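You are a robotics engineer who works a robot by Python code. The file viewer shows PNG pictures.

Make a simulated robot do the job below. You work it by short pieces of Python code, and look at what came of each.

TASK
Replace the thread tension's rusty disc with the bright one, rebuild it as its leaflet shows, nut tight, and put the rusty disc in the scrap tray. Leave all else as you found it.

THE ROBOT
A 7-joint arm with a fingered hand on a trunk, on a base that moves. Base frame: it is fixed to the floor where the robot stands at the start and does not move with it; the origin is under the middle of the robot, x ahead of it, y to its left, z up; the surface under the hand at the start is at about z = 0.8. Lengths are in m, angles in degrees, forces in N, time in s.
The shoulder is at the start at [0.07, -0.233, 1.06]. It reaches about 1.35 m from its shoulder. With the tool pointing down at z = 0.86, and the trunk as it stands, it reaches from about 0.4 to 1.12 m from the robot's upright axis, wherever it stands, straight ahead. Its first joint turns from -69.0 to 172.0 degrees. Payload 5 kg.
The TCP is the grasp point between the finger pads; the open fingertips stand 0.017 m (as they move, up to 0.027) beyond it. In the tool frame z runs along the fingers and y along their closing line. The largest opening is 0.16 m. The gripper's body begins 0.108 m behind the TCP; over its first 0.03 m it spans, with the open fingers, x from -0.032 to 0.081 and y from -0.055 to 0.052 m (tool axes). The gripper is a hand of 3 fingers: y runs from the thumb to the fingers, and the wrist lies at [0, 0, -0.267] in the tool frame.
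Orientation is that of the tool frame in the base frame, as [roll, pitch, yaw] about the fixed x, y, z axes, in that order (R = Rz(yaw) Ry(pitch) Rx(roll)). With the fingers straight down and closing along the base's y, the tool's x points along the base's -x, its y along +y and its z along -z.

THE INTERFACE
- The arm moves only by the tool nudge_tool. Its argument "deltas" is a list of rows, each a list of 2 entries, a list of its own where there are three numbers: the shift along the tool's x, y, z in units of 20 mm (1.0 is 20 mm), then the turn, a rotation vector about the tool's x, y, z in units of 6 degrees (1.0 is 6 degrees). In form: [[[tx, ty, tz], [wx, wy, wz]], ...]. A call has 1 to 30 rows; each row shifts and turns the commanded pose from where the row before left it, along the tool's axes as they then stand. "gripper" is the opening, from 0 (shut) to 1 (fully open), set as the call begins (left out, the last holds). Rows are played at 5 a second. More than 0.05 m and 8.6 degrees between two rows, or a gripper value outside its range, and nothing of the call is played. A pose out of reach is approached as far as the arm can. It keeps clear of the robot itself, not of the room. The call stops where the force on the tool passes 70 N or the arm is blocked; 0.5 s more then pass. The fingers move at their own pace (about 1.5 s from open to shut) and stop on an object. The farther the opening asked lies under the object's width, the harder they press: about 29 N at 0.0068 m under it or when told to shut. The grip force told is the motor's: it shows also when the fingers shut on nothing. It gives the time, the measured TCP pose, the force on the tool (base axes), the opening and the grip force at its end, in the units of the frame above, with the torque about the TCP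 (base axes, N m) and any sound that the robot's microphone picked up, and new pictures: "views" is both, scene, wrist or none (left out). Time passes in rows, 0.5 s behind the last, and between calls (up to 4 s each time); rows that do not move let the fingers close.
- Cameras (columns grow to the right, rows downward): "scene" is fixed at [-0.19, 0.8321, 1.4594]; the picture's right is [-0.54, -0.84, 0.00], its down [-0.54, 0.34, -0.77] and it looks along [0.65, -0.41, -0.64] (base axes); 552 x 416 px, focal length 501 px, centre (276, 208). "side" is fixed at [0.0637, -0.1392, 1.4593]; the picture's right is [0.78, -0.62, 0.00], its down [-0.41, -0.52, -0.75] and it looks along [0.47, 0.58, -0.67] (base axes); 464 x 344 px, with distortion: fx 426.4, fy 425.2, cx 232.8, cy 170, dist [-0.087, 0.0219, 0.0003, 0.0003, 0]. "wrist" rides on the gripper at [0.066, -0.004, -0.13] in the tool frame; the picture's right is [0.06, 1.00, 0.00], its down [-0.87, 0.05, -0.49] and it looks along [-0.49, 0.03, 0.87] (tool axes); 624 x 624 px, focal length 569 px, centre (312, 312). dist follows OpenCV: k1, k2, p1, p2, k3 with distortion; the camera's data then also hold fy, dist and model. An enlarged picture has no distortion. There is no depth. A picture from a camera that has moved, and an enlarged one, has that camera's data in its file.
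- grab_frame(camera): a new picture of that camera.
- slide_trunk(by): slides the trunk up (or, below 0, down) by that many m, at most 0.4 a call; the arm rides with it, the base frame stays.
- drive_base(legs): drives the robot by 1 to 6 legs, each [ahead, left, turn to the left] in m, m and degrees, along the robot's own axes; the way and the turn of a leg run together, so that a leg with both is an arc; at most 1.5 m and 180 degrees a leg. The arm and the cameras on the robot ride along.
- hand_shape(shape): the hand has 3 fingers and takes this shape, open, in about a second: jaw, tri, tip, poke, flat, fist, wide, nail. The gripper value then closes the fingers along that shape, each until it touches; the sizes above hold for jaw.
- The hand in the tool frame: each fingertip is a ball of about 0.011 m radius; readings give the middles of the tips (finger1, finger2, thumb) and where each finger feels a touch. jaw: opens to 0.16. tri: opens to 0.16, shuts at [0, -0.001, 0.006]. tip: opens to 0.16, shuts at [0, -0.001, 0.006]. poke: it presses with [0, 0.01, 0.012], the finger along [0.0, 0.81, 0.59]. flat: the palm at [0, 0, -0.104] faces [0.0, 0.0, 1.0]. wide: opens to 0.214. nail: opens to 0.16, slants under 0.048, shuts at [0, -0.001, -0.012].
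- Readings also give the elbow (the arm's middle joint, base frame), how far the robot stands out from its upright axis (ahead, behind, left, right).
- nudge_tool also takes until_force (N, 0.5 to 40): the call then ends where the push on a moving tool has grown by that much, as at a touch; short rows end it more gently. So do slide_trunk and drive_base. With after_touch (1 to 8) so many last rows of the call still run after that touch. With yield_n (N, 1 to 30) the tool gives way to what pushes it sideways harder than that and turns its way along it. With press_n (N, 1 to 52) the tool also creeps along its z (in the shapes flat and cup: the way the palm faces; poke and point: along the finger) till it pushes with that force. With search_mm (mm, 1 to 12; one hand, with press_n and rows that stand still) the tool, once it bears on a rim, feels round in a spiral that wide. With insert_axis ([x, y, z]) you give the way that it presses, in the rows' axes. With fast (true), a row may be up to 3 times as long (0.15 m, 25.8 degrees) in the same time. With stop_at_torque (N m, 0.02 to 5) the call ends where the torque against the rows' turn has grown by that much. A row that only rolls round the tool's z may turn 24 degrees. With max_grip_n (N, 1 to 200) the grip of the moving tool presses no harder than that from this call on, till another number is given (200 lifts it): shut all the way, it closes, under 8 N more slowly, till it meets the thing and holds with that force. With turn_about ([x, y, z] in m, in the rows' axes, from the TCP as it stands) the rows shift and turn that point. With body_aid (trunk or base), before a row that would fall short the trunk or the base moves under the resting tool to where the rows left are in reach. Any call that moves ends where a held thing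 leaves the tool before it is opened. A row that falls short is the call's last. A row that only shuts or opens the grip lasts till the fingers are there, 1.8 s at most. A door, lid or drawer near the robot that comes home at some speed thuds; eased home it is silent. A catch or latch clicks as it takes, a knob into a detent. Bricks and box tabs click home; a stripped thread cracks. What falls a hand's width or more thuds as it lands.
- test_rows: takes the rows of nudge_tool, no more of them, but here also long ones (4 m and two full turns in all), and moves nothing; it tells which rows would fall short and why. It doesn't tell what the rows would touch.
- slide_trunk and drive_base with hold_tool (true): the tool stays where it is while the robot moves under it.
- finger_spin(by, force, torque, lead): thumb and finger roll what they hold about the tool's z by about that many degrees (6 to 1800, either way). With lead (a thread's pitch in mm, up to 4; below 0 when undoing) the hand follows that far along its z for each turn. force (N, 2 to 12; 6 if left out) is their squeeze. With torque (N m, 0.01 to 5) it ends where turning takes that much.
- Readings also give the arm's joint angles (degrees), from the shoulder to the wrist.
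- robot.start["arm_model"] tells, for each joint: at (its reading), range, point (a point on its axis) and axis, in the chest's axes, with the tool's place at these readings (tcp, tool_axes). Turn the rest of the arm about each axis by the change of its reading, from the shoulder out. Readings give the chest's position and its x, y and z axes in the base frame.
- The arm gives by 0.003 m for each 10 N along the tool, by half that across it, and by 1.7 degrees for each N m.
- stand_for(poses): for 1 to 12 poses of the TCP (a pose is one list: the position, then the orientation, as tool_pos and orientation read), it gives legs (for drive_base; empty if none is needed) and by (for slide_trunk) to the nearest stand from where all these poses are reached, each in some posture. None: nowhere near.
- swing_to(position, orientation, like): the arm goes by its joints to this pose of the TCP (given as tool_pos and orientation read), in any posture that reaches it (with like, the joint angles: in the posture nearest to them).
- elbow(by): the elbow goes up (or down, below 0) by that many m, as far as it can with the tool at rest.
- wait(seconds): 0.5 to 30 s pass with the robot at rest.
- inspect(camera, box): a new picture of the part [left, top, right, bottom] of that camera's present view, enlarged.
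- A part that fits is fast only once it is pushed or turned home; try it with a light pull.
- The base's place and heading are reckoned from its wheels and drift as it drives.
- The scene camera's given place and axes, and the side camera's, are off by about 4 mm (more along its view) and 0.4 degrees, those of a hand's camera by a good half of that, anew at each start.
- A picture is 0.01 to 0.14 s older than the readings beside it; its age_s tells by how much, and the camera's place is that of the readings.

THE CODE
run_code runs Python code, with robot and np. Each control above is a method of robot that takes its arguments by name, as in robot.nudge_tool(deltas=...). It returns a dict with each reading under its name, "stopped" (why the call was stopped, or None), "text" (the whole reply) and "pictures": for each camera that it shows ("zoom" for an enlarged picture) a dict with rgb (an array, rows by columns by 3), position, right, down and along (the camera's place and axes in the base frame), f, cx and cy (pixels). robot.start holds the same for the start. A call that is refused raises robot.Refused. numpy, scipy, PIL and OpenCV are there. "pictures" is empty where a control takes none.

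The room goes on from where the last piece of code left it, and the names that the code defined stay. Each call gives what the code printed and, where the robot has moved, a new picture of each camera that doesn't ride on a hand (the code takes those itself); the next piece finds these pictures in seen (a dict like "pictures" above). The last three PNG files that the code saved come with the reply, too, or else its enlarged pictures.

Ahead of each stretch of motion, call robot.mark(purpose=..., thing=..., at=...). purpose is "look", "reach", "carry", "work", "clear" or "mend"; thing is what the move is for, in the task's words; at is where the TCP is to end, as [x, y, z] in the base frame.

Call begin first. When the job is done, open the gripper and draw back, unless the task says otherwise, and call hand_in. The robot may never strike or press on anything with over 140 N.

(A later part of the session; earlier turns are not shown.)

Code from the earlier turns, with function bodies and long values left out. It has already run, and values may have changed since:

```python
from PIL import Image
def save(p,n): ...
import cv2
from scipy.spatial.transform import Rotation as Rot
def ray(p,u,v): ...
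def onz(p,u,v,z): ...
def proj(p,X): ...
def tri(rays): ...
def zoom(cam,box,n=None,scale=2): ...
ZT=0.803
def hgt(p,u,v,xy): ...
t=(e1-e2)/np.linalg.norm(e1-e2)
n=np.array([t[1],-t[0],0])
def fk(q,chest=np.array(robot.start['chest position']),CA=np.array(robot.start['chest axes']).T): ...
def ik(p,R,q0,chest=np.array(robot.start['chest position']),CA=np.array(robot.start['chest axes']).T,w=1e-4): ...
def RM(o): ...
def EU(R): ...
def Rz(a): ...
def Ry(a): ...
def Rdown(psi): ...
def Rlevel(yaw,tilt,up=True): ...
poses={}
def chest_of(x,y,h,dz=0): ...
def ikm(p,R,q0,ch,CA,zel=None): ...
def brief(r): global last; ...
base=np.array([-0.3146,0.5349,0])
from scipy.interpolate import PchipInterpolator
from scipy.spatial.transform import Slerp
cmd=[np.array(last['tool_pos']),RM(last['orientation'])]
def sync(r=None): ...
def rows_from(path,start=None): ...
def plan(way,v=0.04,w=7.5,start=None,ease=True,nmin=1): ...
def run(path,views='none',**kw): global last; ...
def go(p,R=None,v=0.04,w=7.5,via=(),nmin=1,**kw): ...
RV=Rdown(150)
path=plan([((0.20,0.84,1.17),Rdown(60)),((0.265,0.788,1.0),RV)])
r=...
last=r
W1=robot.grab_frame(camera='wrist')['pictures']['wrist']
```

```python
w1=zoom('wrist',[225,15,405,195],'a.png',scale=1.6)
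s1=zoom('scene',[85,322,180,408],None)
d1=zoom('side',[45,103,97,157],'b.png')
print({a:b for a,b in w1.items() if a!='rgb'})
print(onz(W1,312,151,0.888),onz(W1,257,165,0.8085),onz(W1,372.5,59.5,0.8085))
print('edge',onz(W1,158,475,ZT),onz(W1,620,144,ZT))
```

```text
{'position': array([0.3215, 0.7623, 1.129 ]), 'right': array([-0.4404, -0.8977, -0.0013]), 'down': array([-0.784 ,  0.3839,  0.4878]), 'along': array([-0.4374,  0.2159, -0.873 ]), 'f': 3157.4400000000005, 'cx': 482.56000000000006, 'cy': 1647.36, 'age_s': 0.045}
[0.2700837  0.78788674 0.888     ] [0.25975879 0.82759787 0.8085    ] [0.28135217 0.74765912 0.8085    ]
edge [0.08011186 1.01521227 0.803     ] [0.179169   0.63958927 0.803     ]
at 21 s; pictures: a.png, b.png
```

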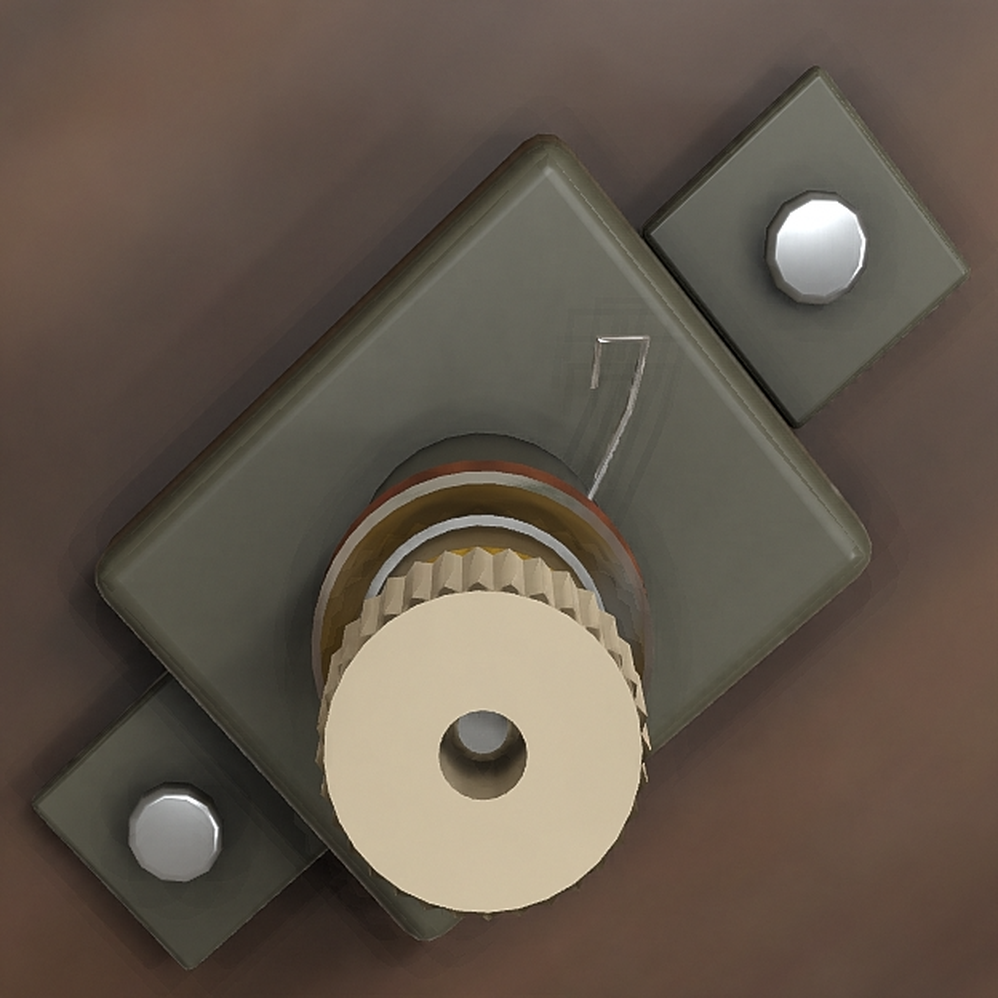

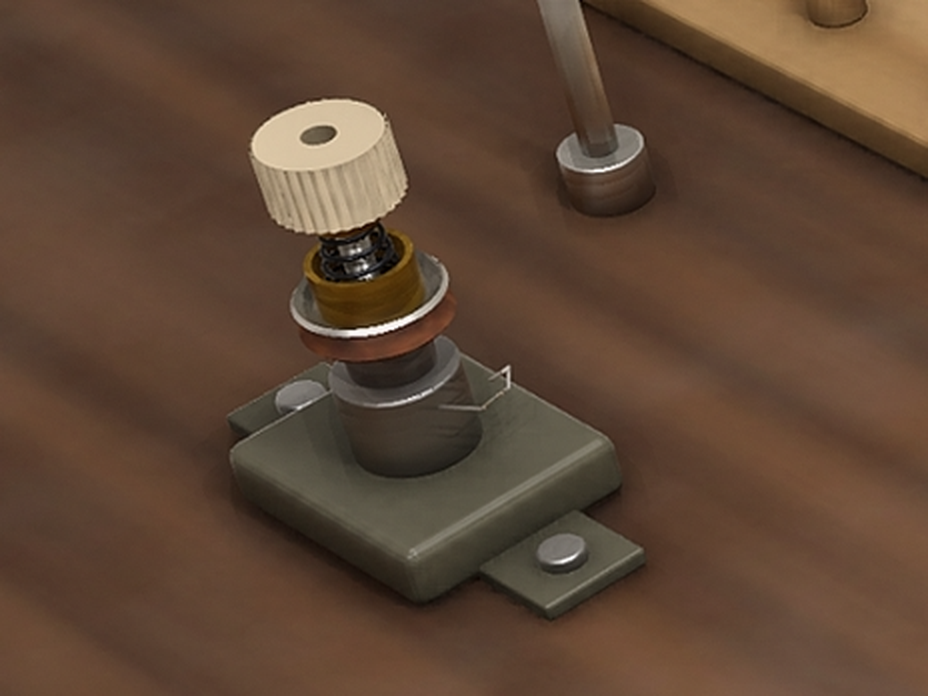

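```python
robot.mark(purpose='reach',thing='nut of the thread tension',at=[0.270,0.788,0.885])
r=go((0.270,0.788,0.918),RV,v=0.014,gripper=0.27,views='wrist');print(r['text'])
W2=r['pictures']['wrist'];save(W2,'a.png')
u,v=proj(W2,[0.27,0.788,0.85]);print(u,v)
w2=zoom('wrist',[u-130,v-140,u+130,v+120],'b.png',scale=1.6)
s2=zoom('scene',[60,270,190,400],'c.png')
```

```text
stop: None | pos [0.2692, 0.788, 0.9174] ori [179.8, 0.0, -30.2] F [-0.5, -0.4, 0.1] T [-0.02, 0.0, -0.05] gap 0.0413 grip 0.1
clock: 24.0
tool_pos: [0.2692, 0.788, 0.9174]
orientation: [179.8, 0.0, -30.2]
ft_force: [-0.5, -0.4, 0.1]
wrist_torque: [-0.02, 0.0, -0.05]
finger_gap: 0.0413
gripper_force: 0.1
shape: tip
fingertips: [[0.0156, 0.03, 0.0051], [-0.015, 0.0302, 0.0057], [0.0006, -0.0325, 0.0038]]
joint angles: [111.7, 4.2, -128.9, 100.1, -50.3, 15.1, -40.1]
elbow: [0.248, 0.4393, 1.5333]
joints allow a turn about the tool's z of: [220.0, -140.0]
trunk travel left (down, up): [-0.737, 0.203]
robot x, y, heading: [-0.3965, 0.5087, 15.6]
stands out: [0.791, 0.28, 0.28, 0.333]
chest position: [-0.3907, 0.5089, 1.3457]
chest axes: [[0.9615, 0.2746, -0.005], [-0.2746, 0.9616, 0.0016], [0.0053, -0.0001, 1.0]]
stops so far: 1
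313.0198511997634 198.21443839349428
at 24 s; pictures: scene, side, a.png, b.png, c.png
```

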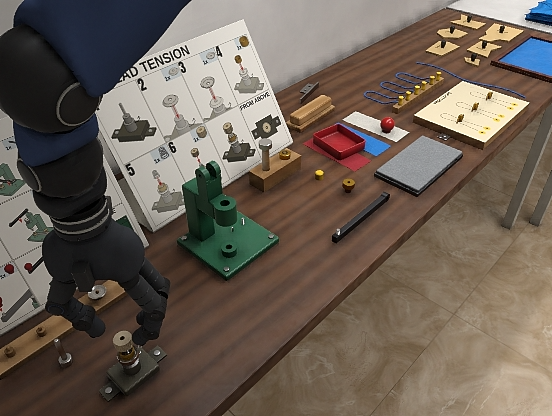

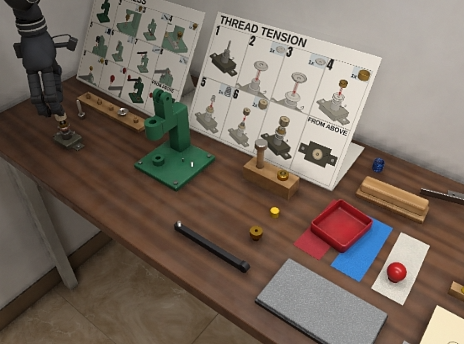

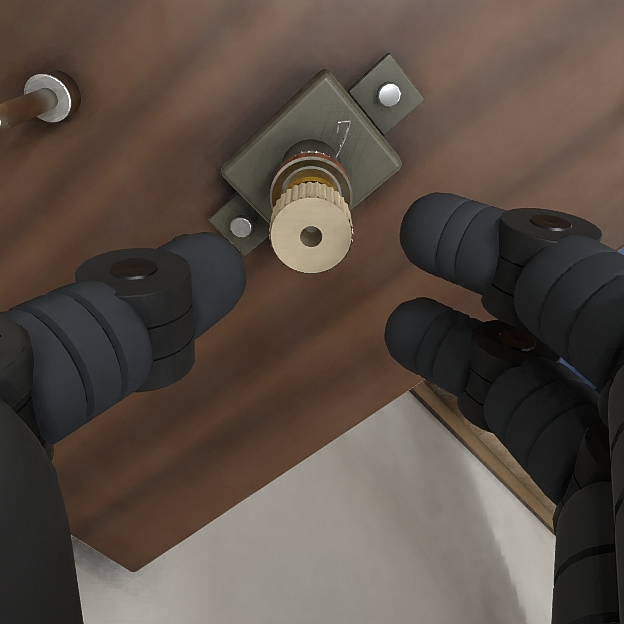

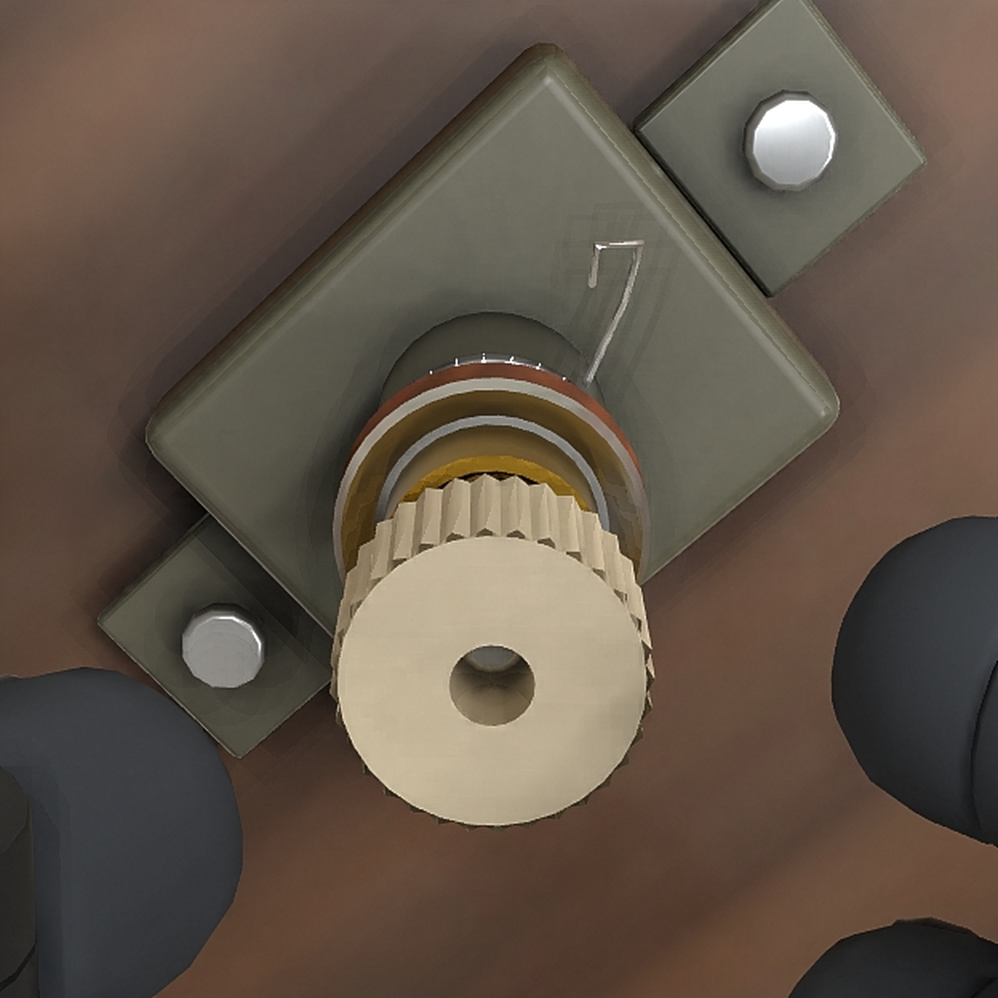

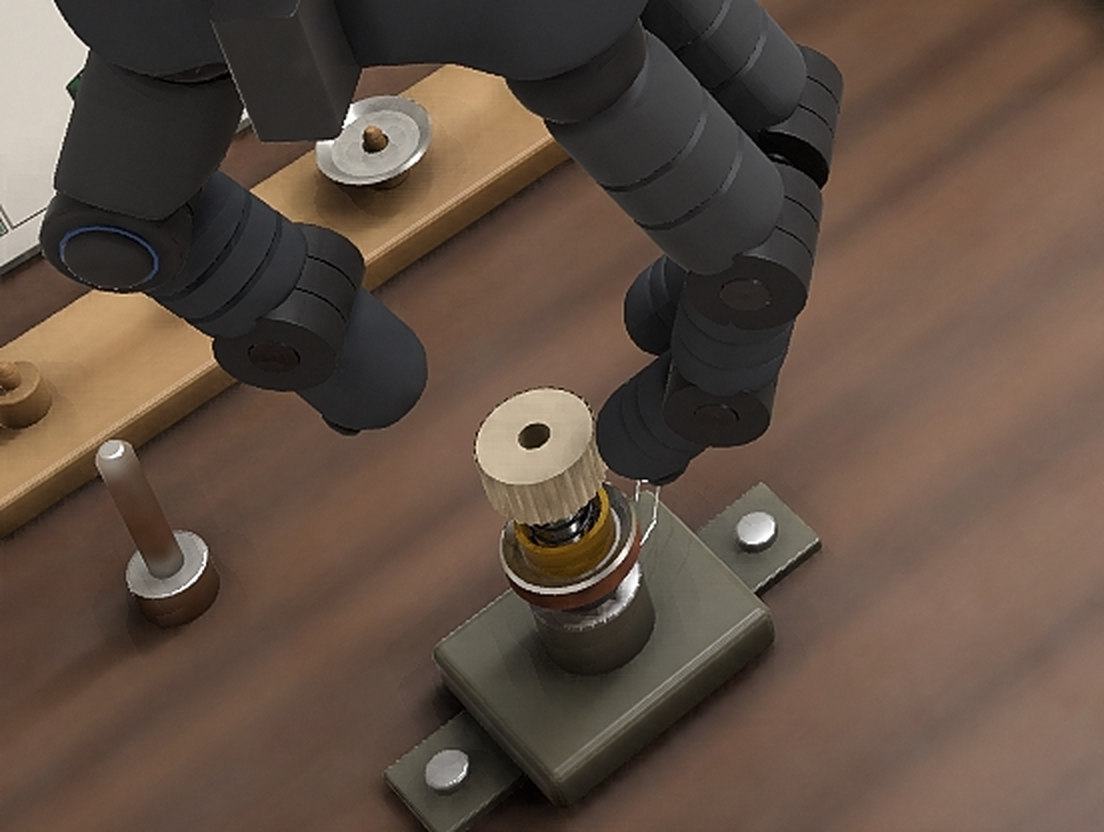

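```python
for k,a,b,c,d in[('nut',(483,755),(492,685),(452.5,156),(318.5,134)),('scrR',(817,245),(791,140),(788,296),(561,549)),('scrL',(175,832),(222,648),(322,659),None)]:
    X,e=tri([ray(w1,*a),ray(w2,*b)]);print(k,'ww',X.round(4),np.round(e,4))
    X,e=tri([ray(w2,*b),ray(s1,*c)]);print(k,'ws',X.round(4),np.round(e,4))
    if d:
        X,e=tri([ray(w2,*b),ray(d1,*d)]);print(k,'wd',X.round(4),np.round(e,4))
        X,e=tri([ray(s1,*c),ray(d1,*d)]);print(k,'sd',X.round(4),np.round(e,4))
def tips(r=None):
    r=r or last;return np.array(r['tool_pos'])+np.array(r['fingertips'])@RM(r['orientation']).T
def draw(p,n,balls=(),circles=(),points=()):
    im=np.ascontiguousarray(p['rgb']).copy()
    def poly(X,col):
        uv=proj(p,X);cv2.polylines(im,[np.round(uv*16).astype(np.int32)],True,col,1,cv2.LINE_AA,4)
    a=np.linspace(0,2*np.pi,90)[:,None]
    for c in balls:
        d=c-np.array(p['position']);d/=np.linalg.norm(d);e1_=np.cross(d,[0,0,1.]);e1_/=np.linalg.norm(e1_);e2_=np.cross(d,e1_)
        poly(c+0.011*(np.cos(a)*e1_+np.sin(a)*e2_),(0,255,0))
    for c,rad in circles: poly(np.array(c)+rad*(np.cos(a)*[1,0,0]+np.sin(a)*[0,1,0]),(0,255,255))
    for c in points:
        u,v=proj(p,c);cv2.drawMarker(im,(int(round(u)),int(round(v))),(255,0,255),cv2.MARKER_CROSS,14,1)
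    Image.fromarray(im).save(n)
w2b=zoom('wrist',[150,130,510,430],None,scale=1.8);draw(w2b,'a.png',tips())
s2b=zoom('scene',[75,295,175,370],None);draw(s2b,'b.png',tips())
d2b=zoom('side',[25,80,105,140],None);draw(d2b,'c.png',tips())
```

```text
nut ww [0.2695 0.7886 0.8845] [0.0004 0.0004]
nut ws [0.2693 0.7889 0.8837] [0.0001 0.0001]
nut wd [0.268  0.7897 0.8834] [0.0012 0.0012]
nut sd [0.2672 0.7888 0.8852] [0.0007 0.0007]
scrR ww [0.2802 0.7473 0.7975] [0.0002 0.0002]
scrR ws [0.2809 0.7474 0.8017] [0.0003 0.0003]
scrR wd [0.2792 0.7485 0.8033] [0.0021 0.0021]
scrR sd [0.2774 0.7474 0.8055] [0.0007 0.0007]
scrL ww [0.2603 0.8281 0.8087] [0.0005 0.0005]
scrL ws [0.2588 0.8294 0.8031] [0.0007 0.0007]
at 24 s; pictures: a.png, b.png, c.png
```

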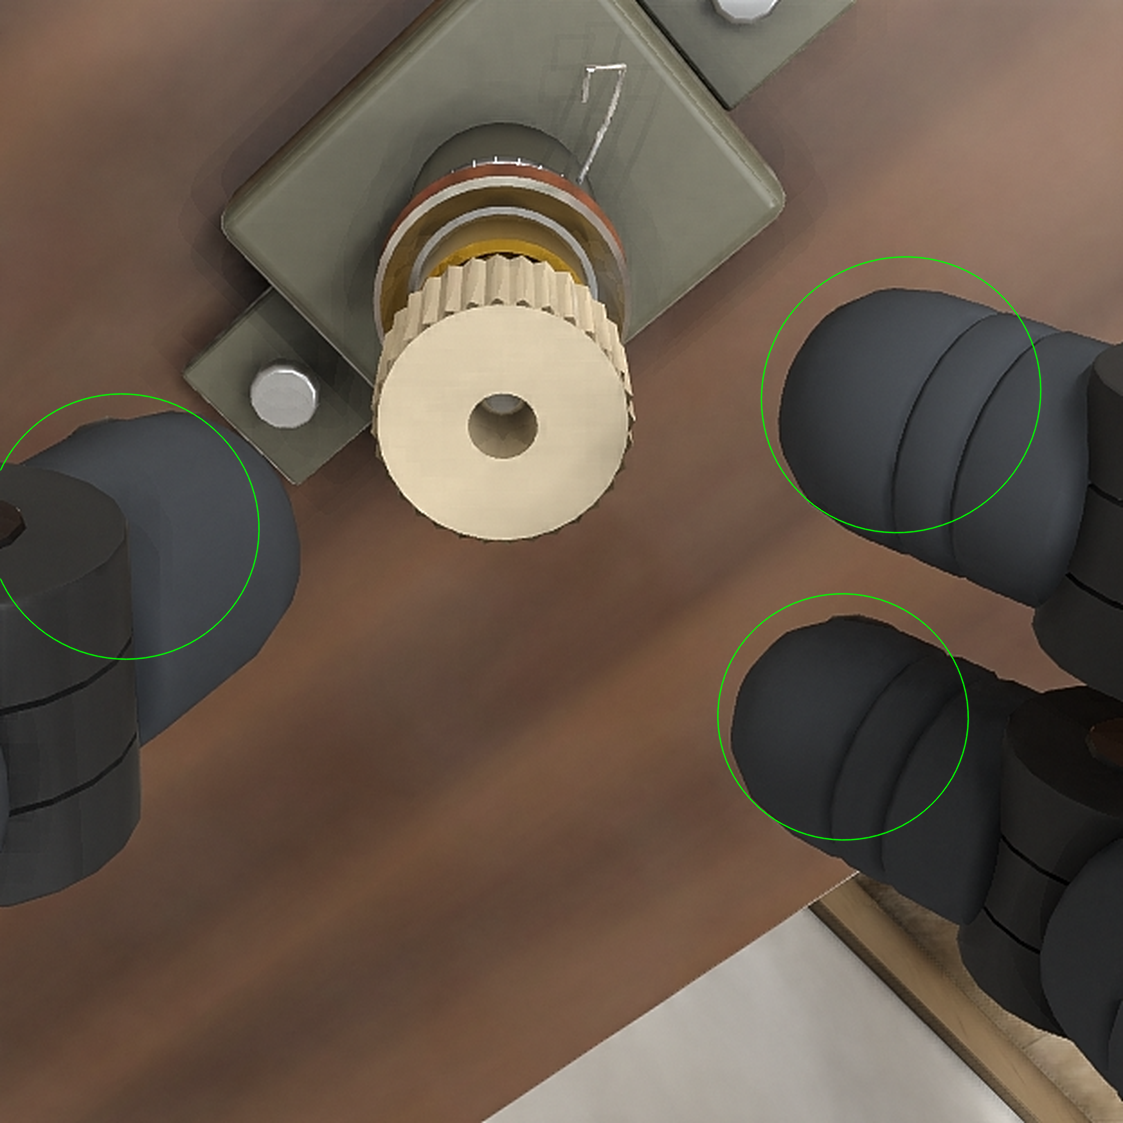

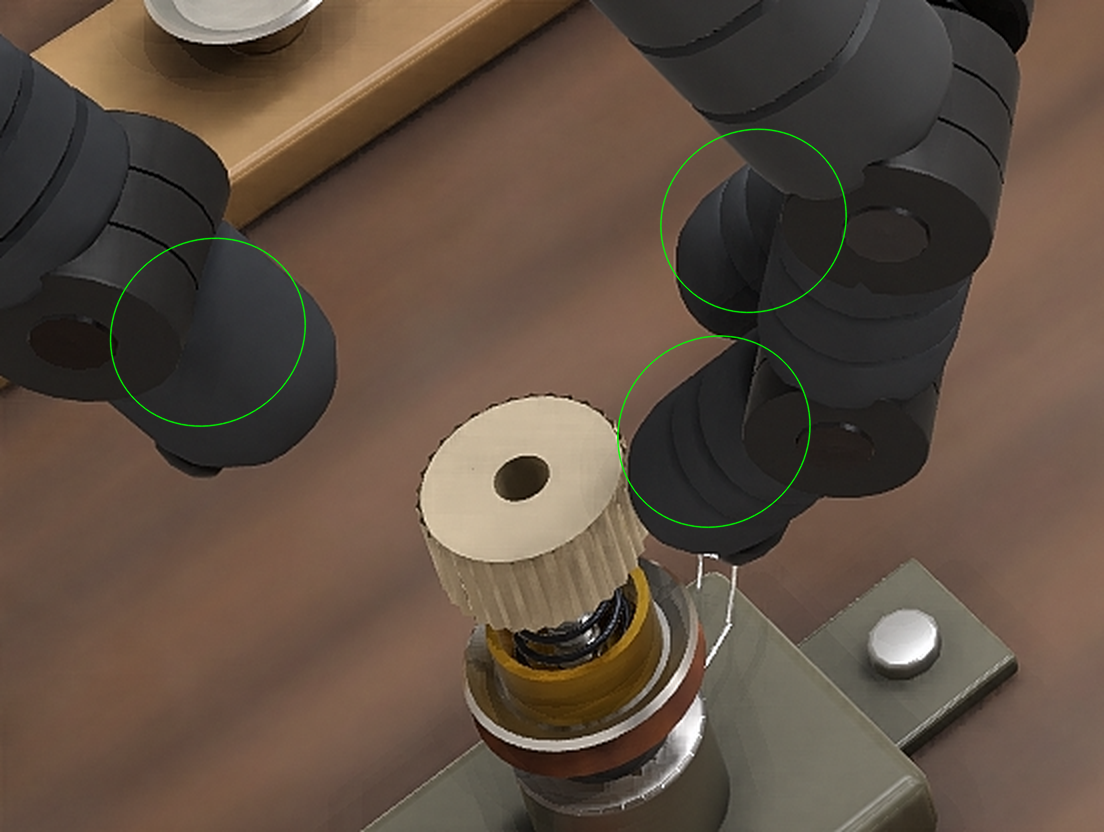

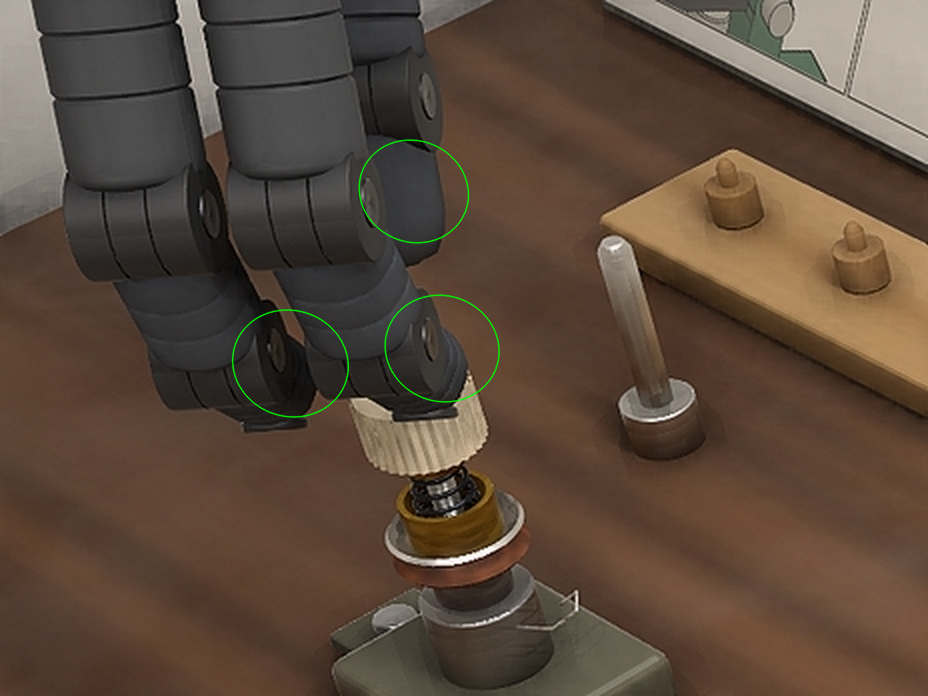

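```python
def tail(r):
    for l in r['text'].split('\n'):
        if l.split(':')[0] not in('clock','tool_pos','orientation','ft_force','wrist_torque','finger_gap','gripper_force','shape','elbow','trunk travel left (down, up)','robot x, y, heading','stands out','chest position','chest axes','stops so far','joints allow a turn about the tool\'s z of'): print('   ',l)
def still(nr=1,**kw):
    r=run([(cmd[0],cmd[1])]*nr,**kw);tail(r);return r
r=go((0.2719,0.7909,0.885),RV,v=0.008)
r=still(3,gripper=0.0,max_grip_n=6)
w3=zoom('wrist',[170,150,470,420],None,scale=1.8);draw(w3,'a.png',tips())
s3=zoom('scene',[85,310,175,378],None);draw(s3,'b.png',tips())
d3=zoom('side',[35,95,100,144],None);draw(d3,'c.png',tips())
```

```text
stop: None | pos [0.2704, 0.7908, 0.8854] ori [179.8, 0.0, -30.2] F [0.0, -1.0, 0.1] T [-0.02, 0.0, 0.01] gap 0.0428 grip 0.0
stop: None | pos [0.2704, 0.7909, 0.8856] ori [179.8, 0.0, -30.2] F [0.2, 0.6, -0.1] T [0.03, -0.01, 0.0] gap 0.0163 grip 3.3
    mean force: [-0.01, 0.21, 0.04]
    fingertips: [[0.0146, 0.0193, 0.0063], [-0.0151, 0.014, 0.0064], [0.0004, -0.0229, 0.0048]]
    touch: [[0.01, 0.0102, 0.0057], [-0.0083, 0.0083, 0.007], [-0.0012, -0.0109, 0.0055]]
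    joint angles: [107.4, 4.6, -127.2, 98.2, -52.7, 12.2, -42.0]
at 28 s; pictures: scene, side, a.png, b.png, c.png
```

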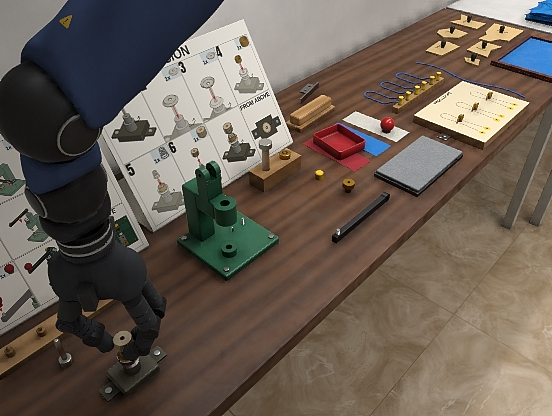

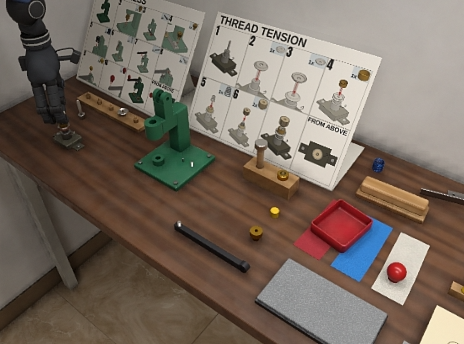

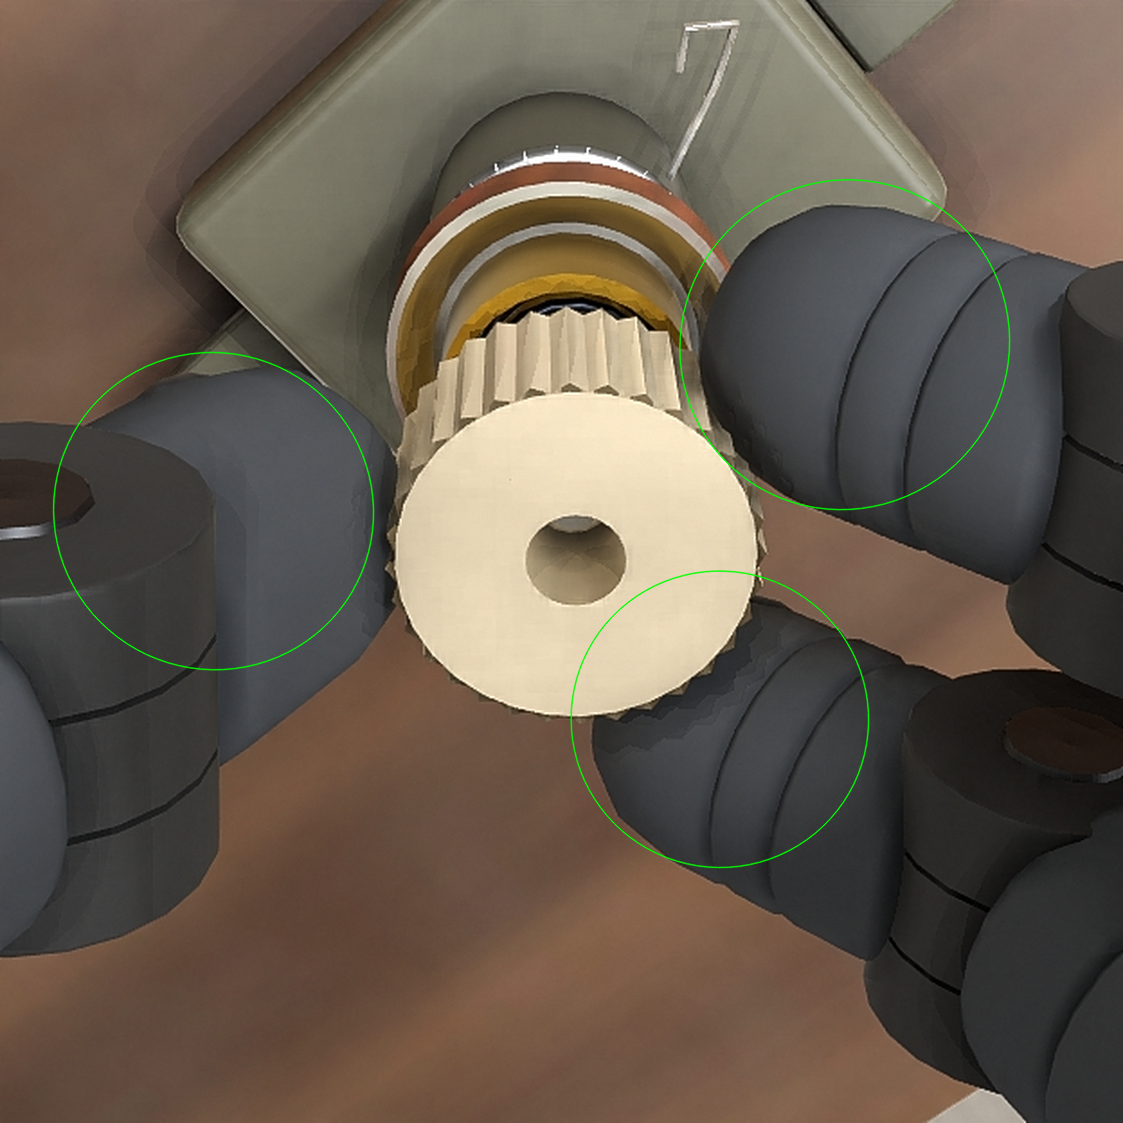

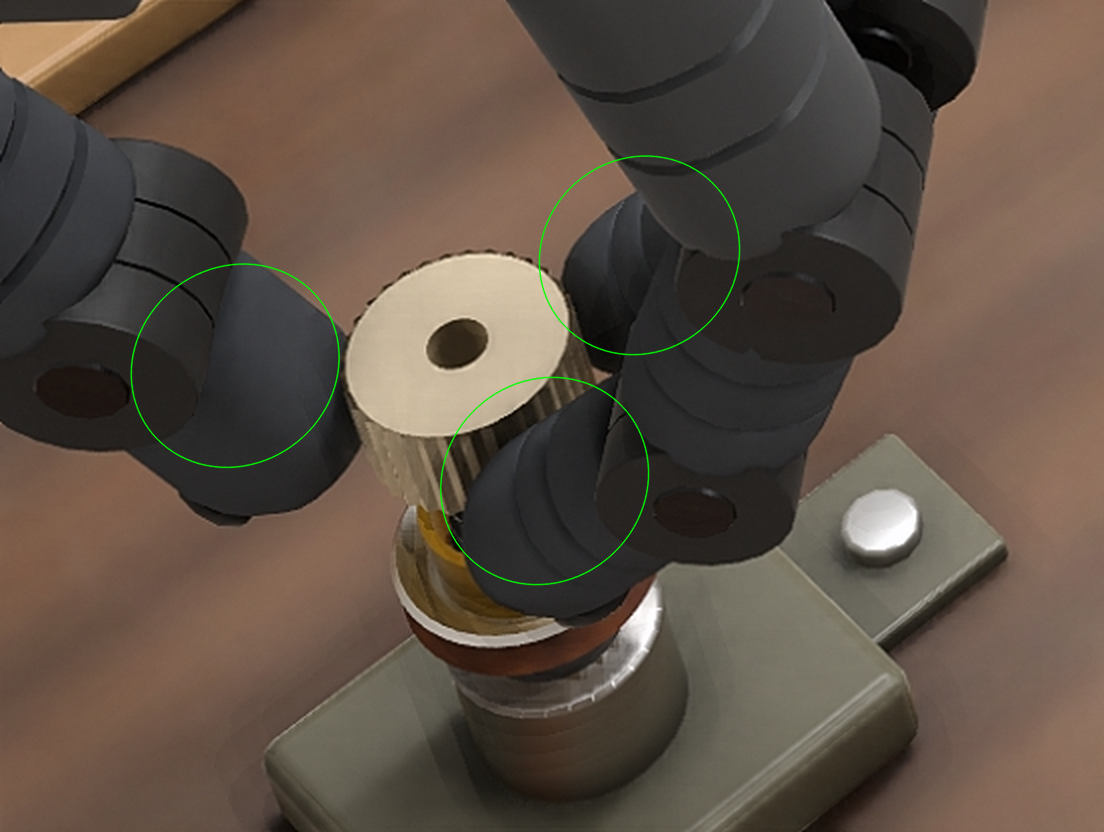

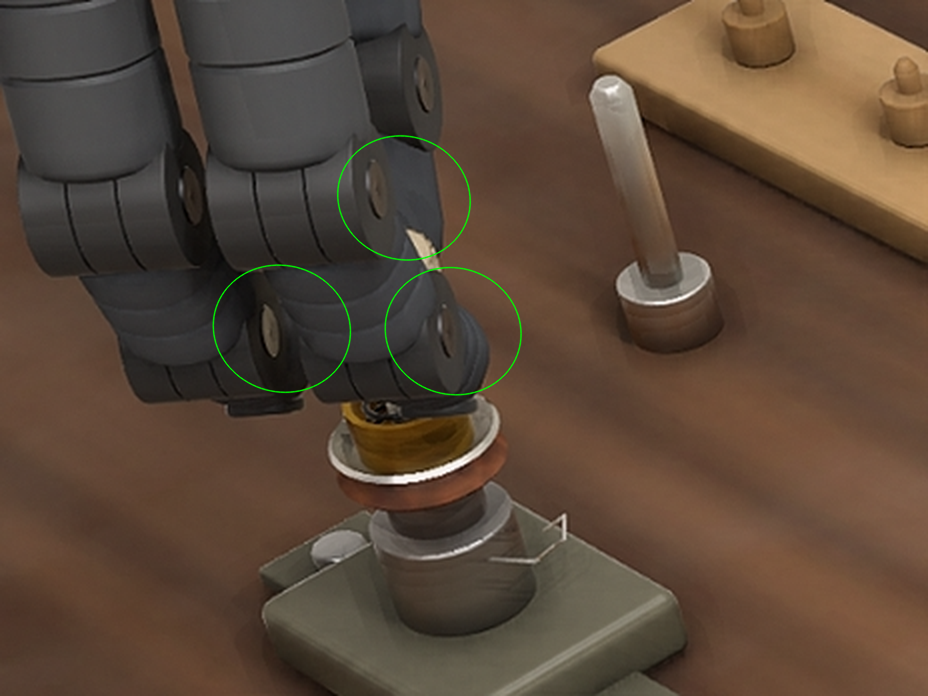

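```python
s_n0=zoom('scene',[105,322,155,372],None)
robot.mark(purpose='work',thing='nut of the thread tension',at=[0.2717,0.7888,0.895])
r=go(cmd[0]+RV@np.array([0.0022,0.0012,0])+[0,0,0.001],RV,nmin=2,gripper=0.17,max_grip_n=200)
r=robot.finger_spin(by=-720,force=8,lead=-1.25);print(r['text']);last=r;sync()
s_n1=zoom('scene',[105,322,155,372],'b.png')
Image.fromarray(s_n0['rgb']).save('a.png')
w4=zoom('wrist',[170,150,470,420],None,scale=1.6);draw(w4,'c.png',tips())
```

```text
stop: None | pos [0.2729, 0.7905, 0.8854] ori [179.8, 0.0, -30.2] F [0.9, -0.6, 0.1] T [-0.01, -0.01, -0.01] gap 0.025 grip 0.0
clock: 89.4
tool_pos: [0.2721, 0.7889, 0.8873]
orientation: [179.8, 0.8, -30.4]
ft_force: [1.0, 1.1, 0.3]
mean force: [-0.07, -0.04, 0.02]
wrist_torque: [0.0, 0.0, -0.01]
finger_gap: 0.023
gripper_force: 0.1
shape: tip
fingertips: [[0.0154, 0.0222, 0.0071], [-0.0147, 0.0219, 0.0059], [-0.0002, -0.0226, 0.0033]]
touch: [-, -, [-0.001, -0.0122, 0.0057]]
joint angles: [91.7, 12.1, -105.2, 94.9, -74.9, 0.7, -51.1]
elbow: [0.2928, 0.3766, 1.3629]
trunk travel left (down, up): [-0.737, 0.203]
robot x, y, heading: [-0.3965, 0.5087, 15.6]
stands out: [0.796, 0.28, 0.28, 0.398]
chest position: [-0.3886, 0.5082, 1.3534]
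chest axes: [[0.9615, 0.2746, -0.0052], [-0.2746, 0.9615, 0.0019], [0.0055, -0.0004, 1.0]]
stops so far: 1
fingers rolled: -720.0
strokes: 6
at 89 s; pictures: scene, side, b.png, a.png, c.png
```

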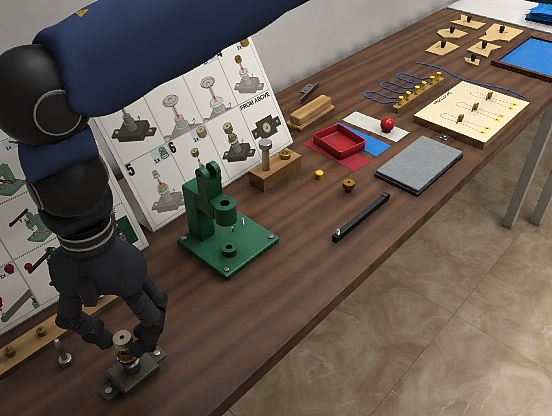

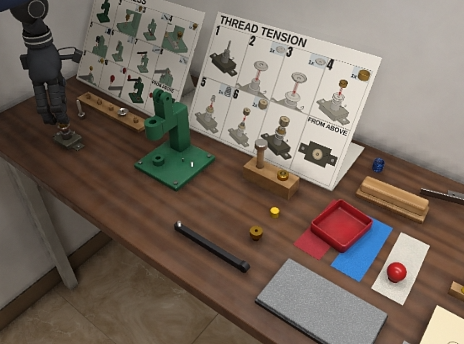

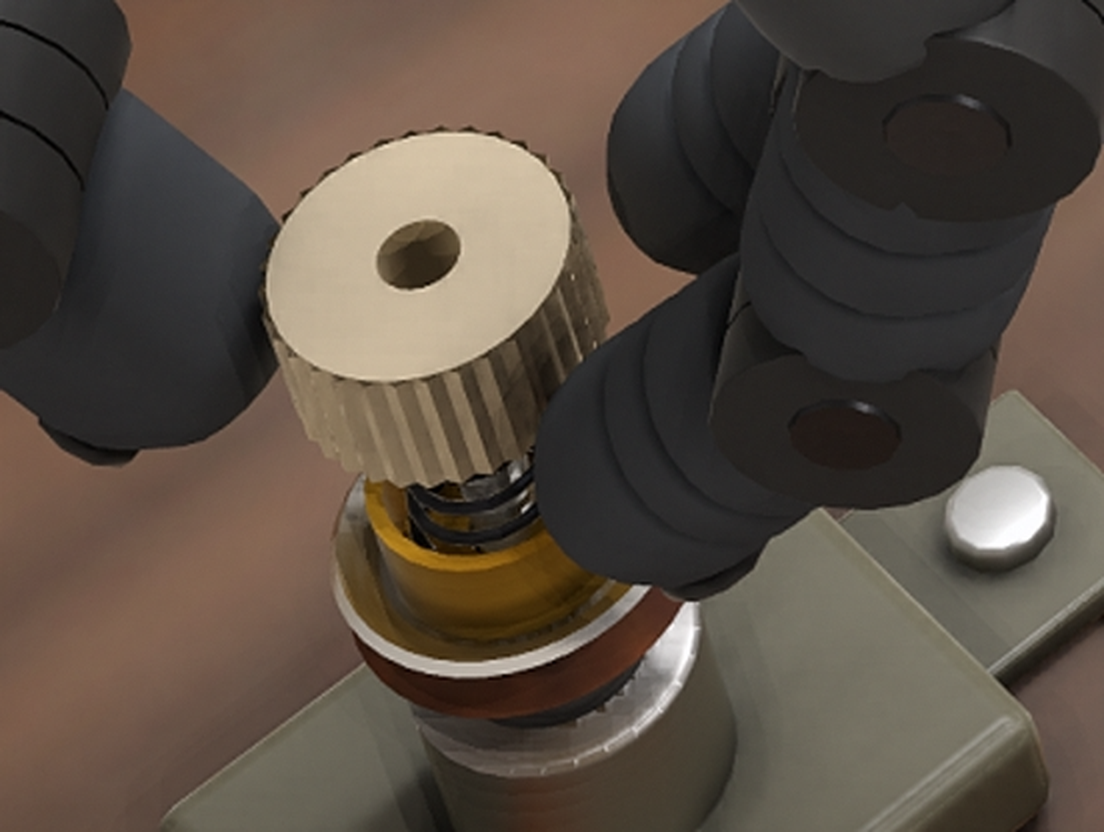

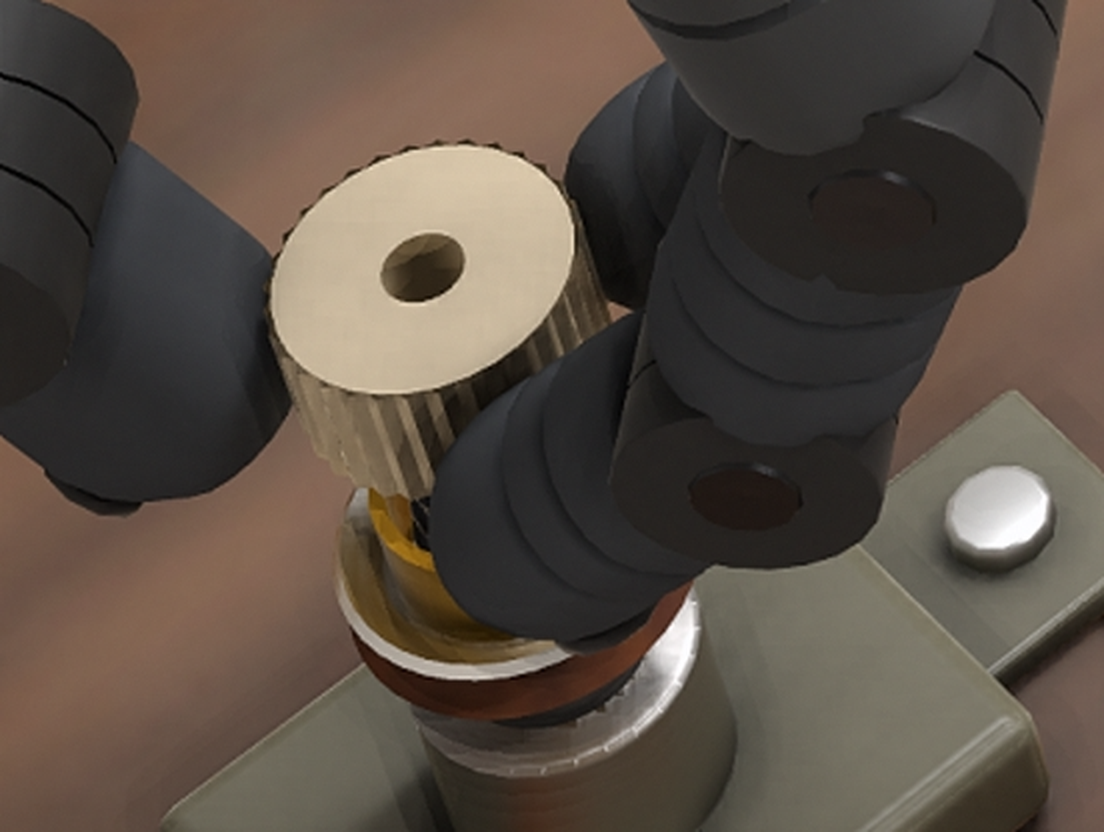

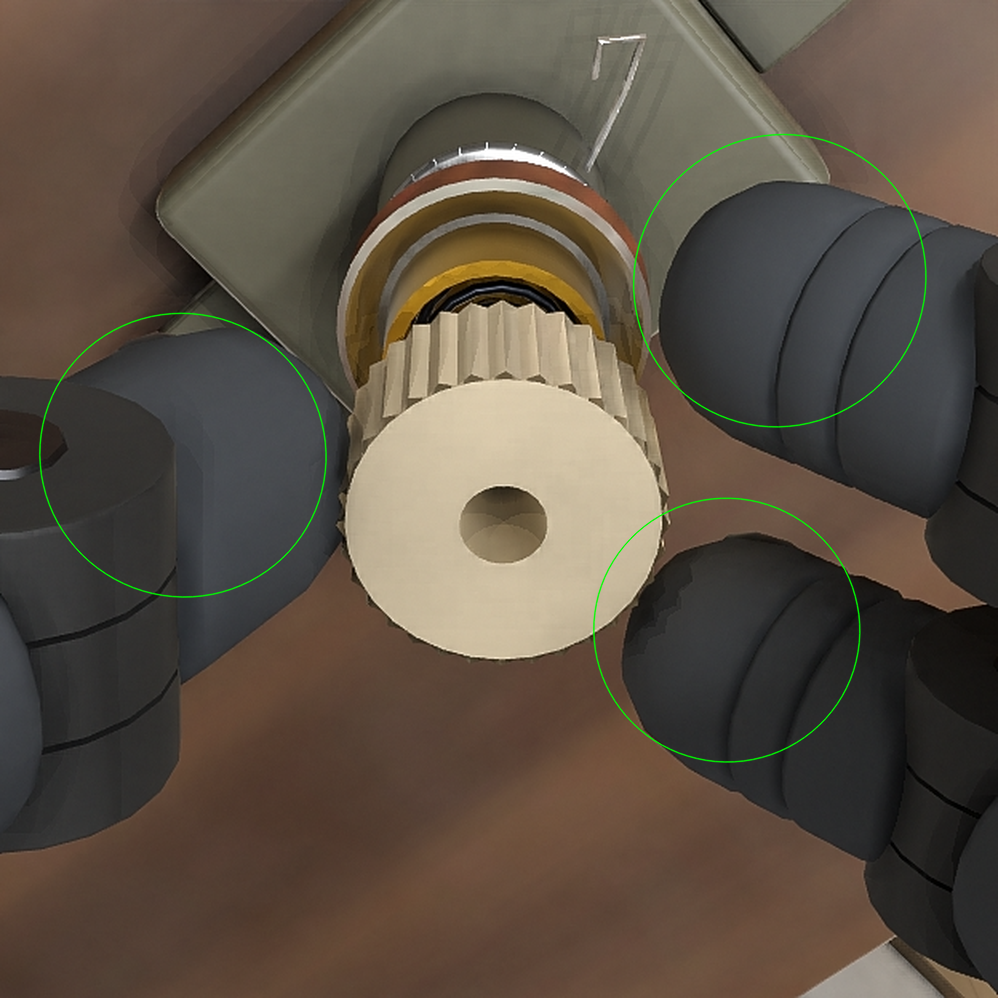

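```python
import datetime;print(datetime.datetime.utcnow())
r=robot.finger_spin(by=-1800,force=6,lead=-1.0);brief(r);tail(r);sync()
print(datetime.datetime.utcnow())
s_n2=zoom('scene',[105,322,155,372],'a.png')
w4=zoom('wrist',[170,150,470,420],None,scale=1.6);draw(w4,'b.png',tips())
zoom('side',[35,95,100,144],'c.png')
```

```text
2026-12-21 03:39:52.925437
stop: it has come off its thread and is still held | pos [0.2725, 0.7912, 0.8969] ori [-179.7, -0.2, 89.2] F [0.6, 0.1, 0.4] T [-0.01, 0.03, -0.02] gap 0.0157 grip 5.9
    fingertips: [[0.0154, 0.0149, 0.0059], [-0.0148, 0.0144, 0.006], [0.0004, -0.0221, 0.0039]]
    touch: [[0.0078, 0.0093, 0.0057], [-0.0093, 0.0092, 0.006], [-0.0022, -0.0123, 0.0052]]
    joint angles: [98.7, 9.6, -115.2, 96.3, -65.4, 5.9, -167.1]
    fingers rolled: -840.0
    strokes: 6
    stopped: it has come off its thread and is still held
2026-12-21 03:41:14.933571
at 149 s; pictures: scene, side, a.png, b.png, c.png
```

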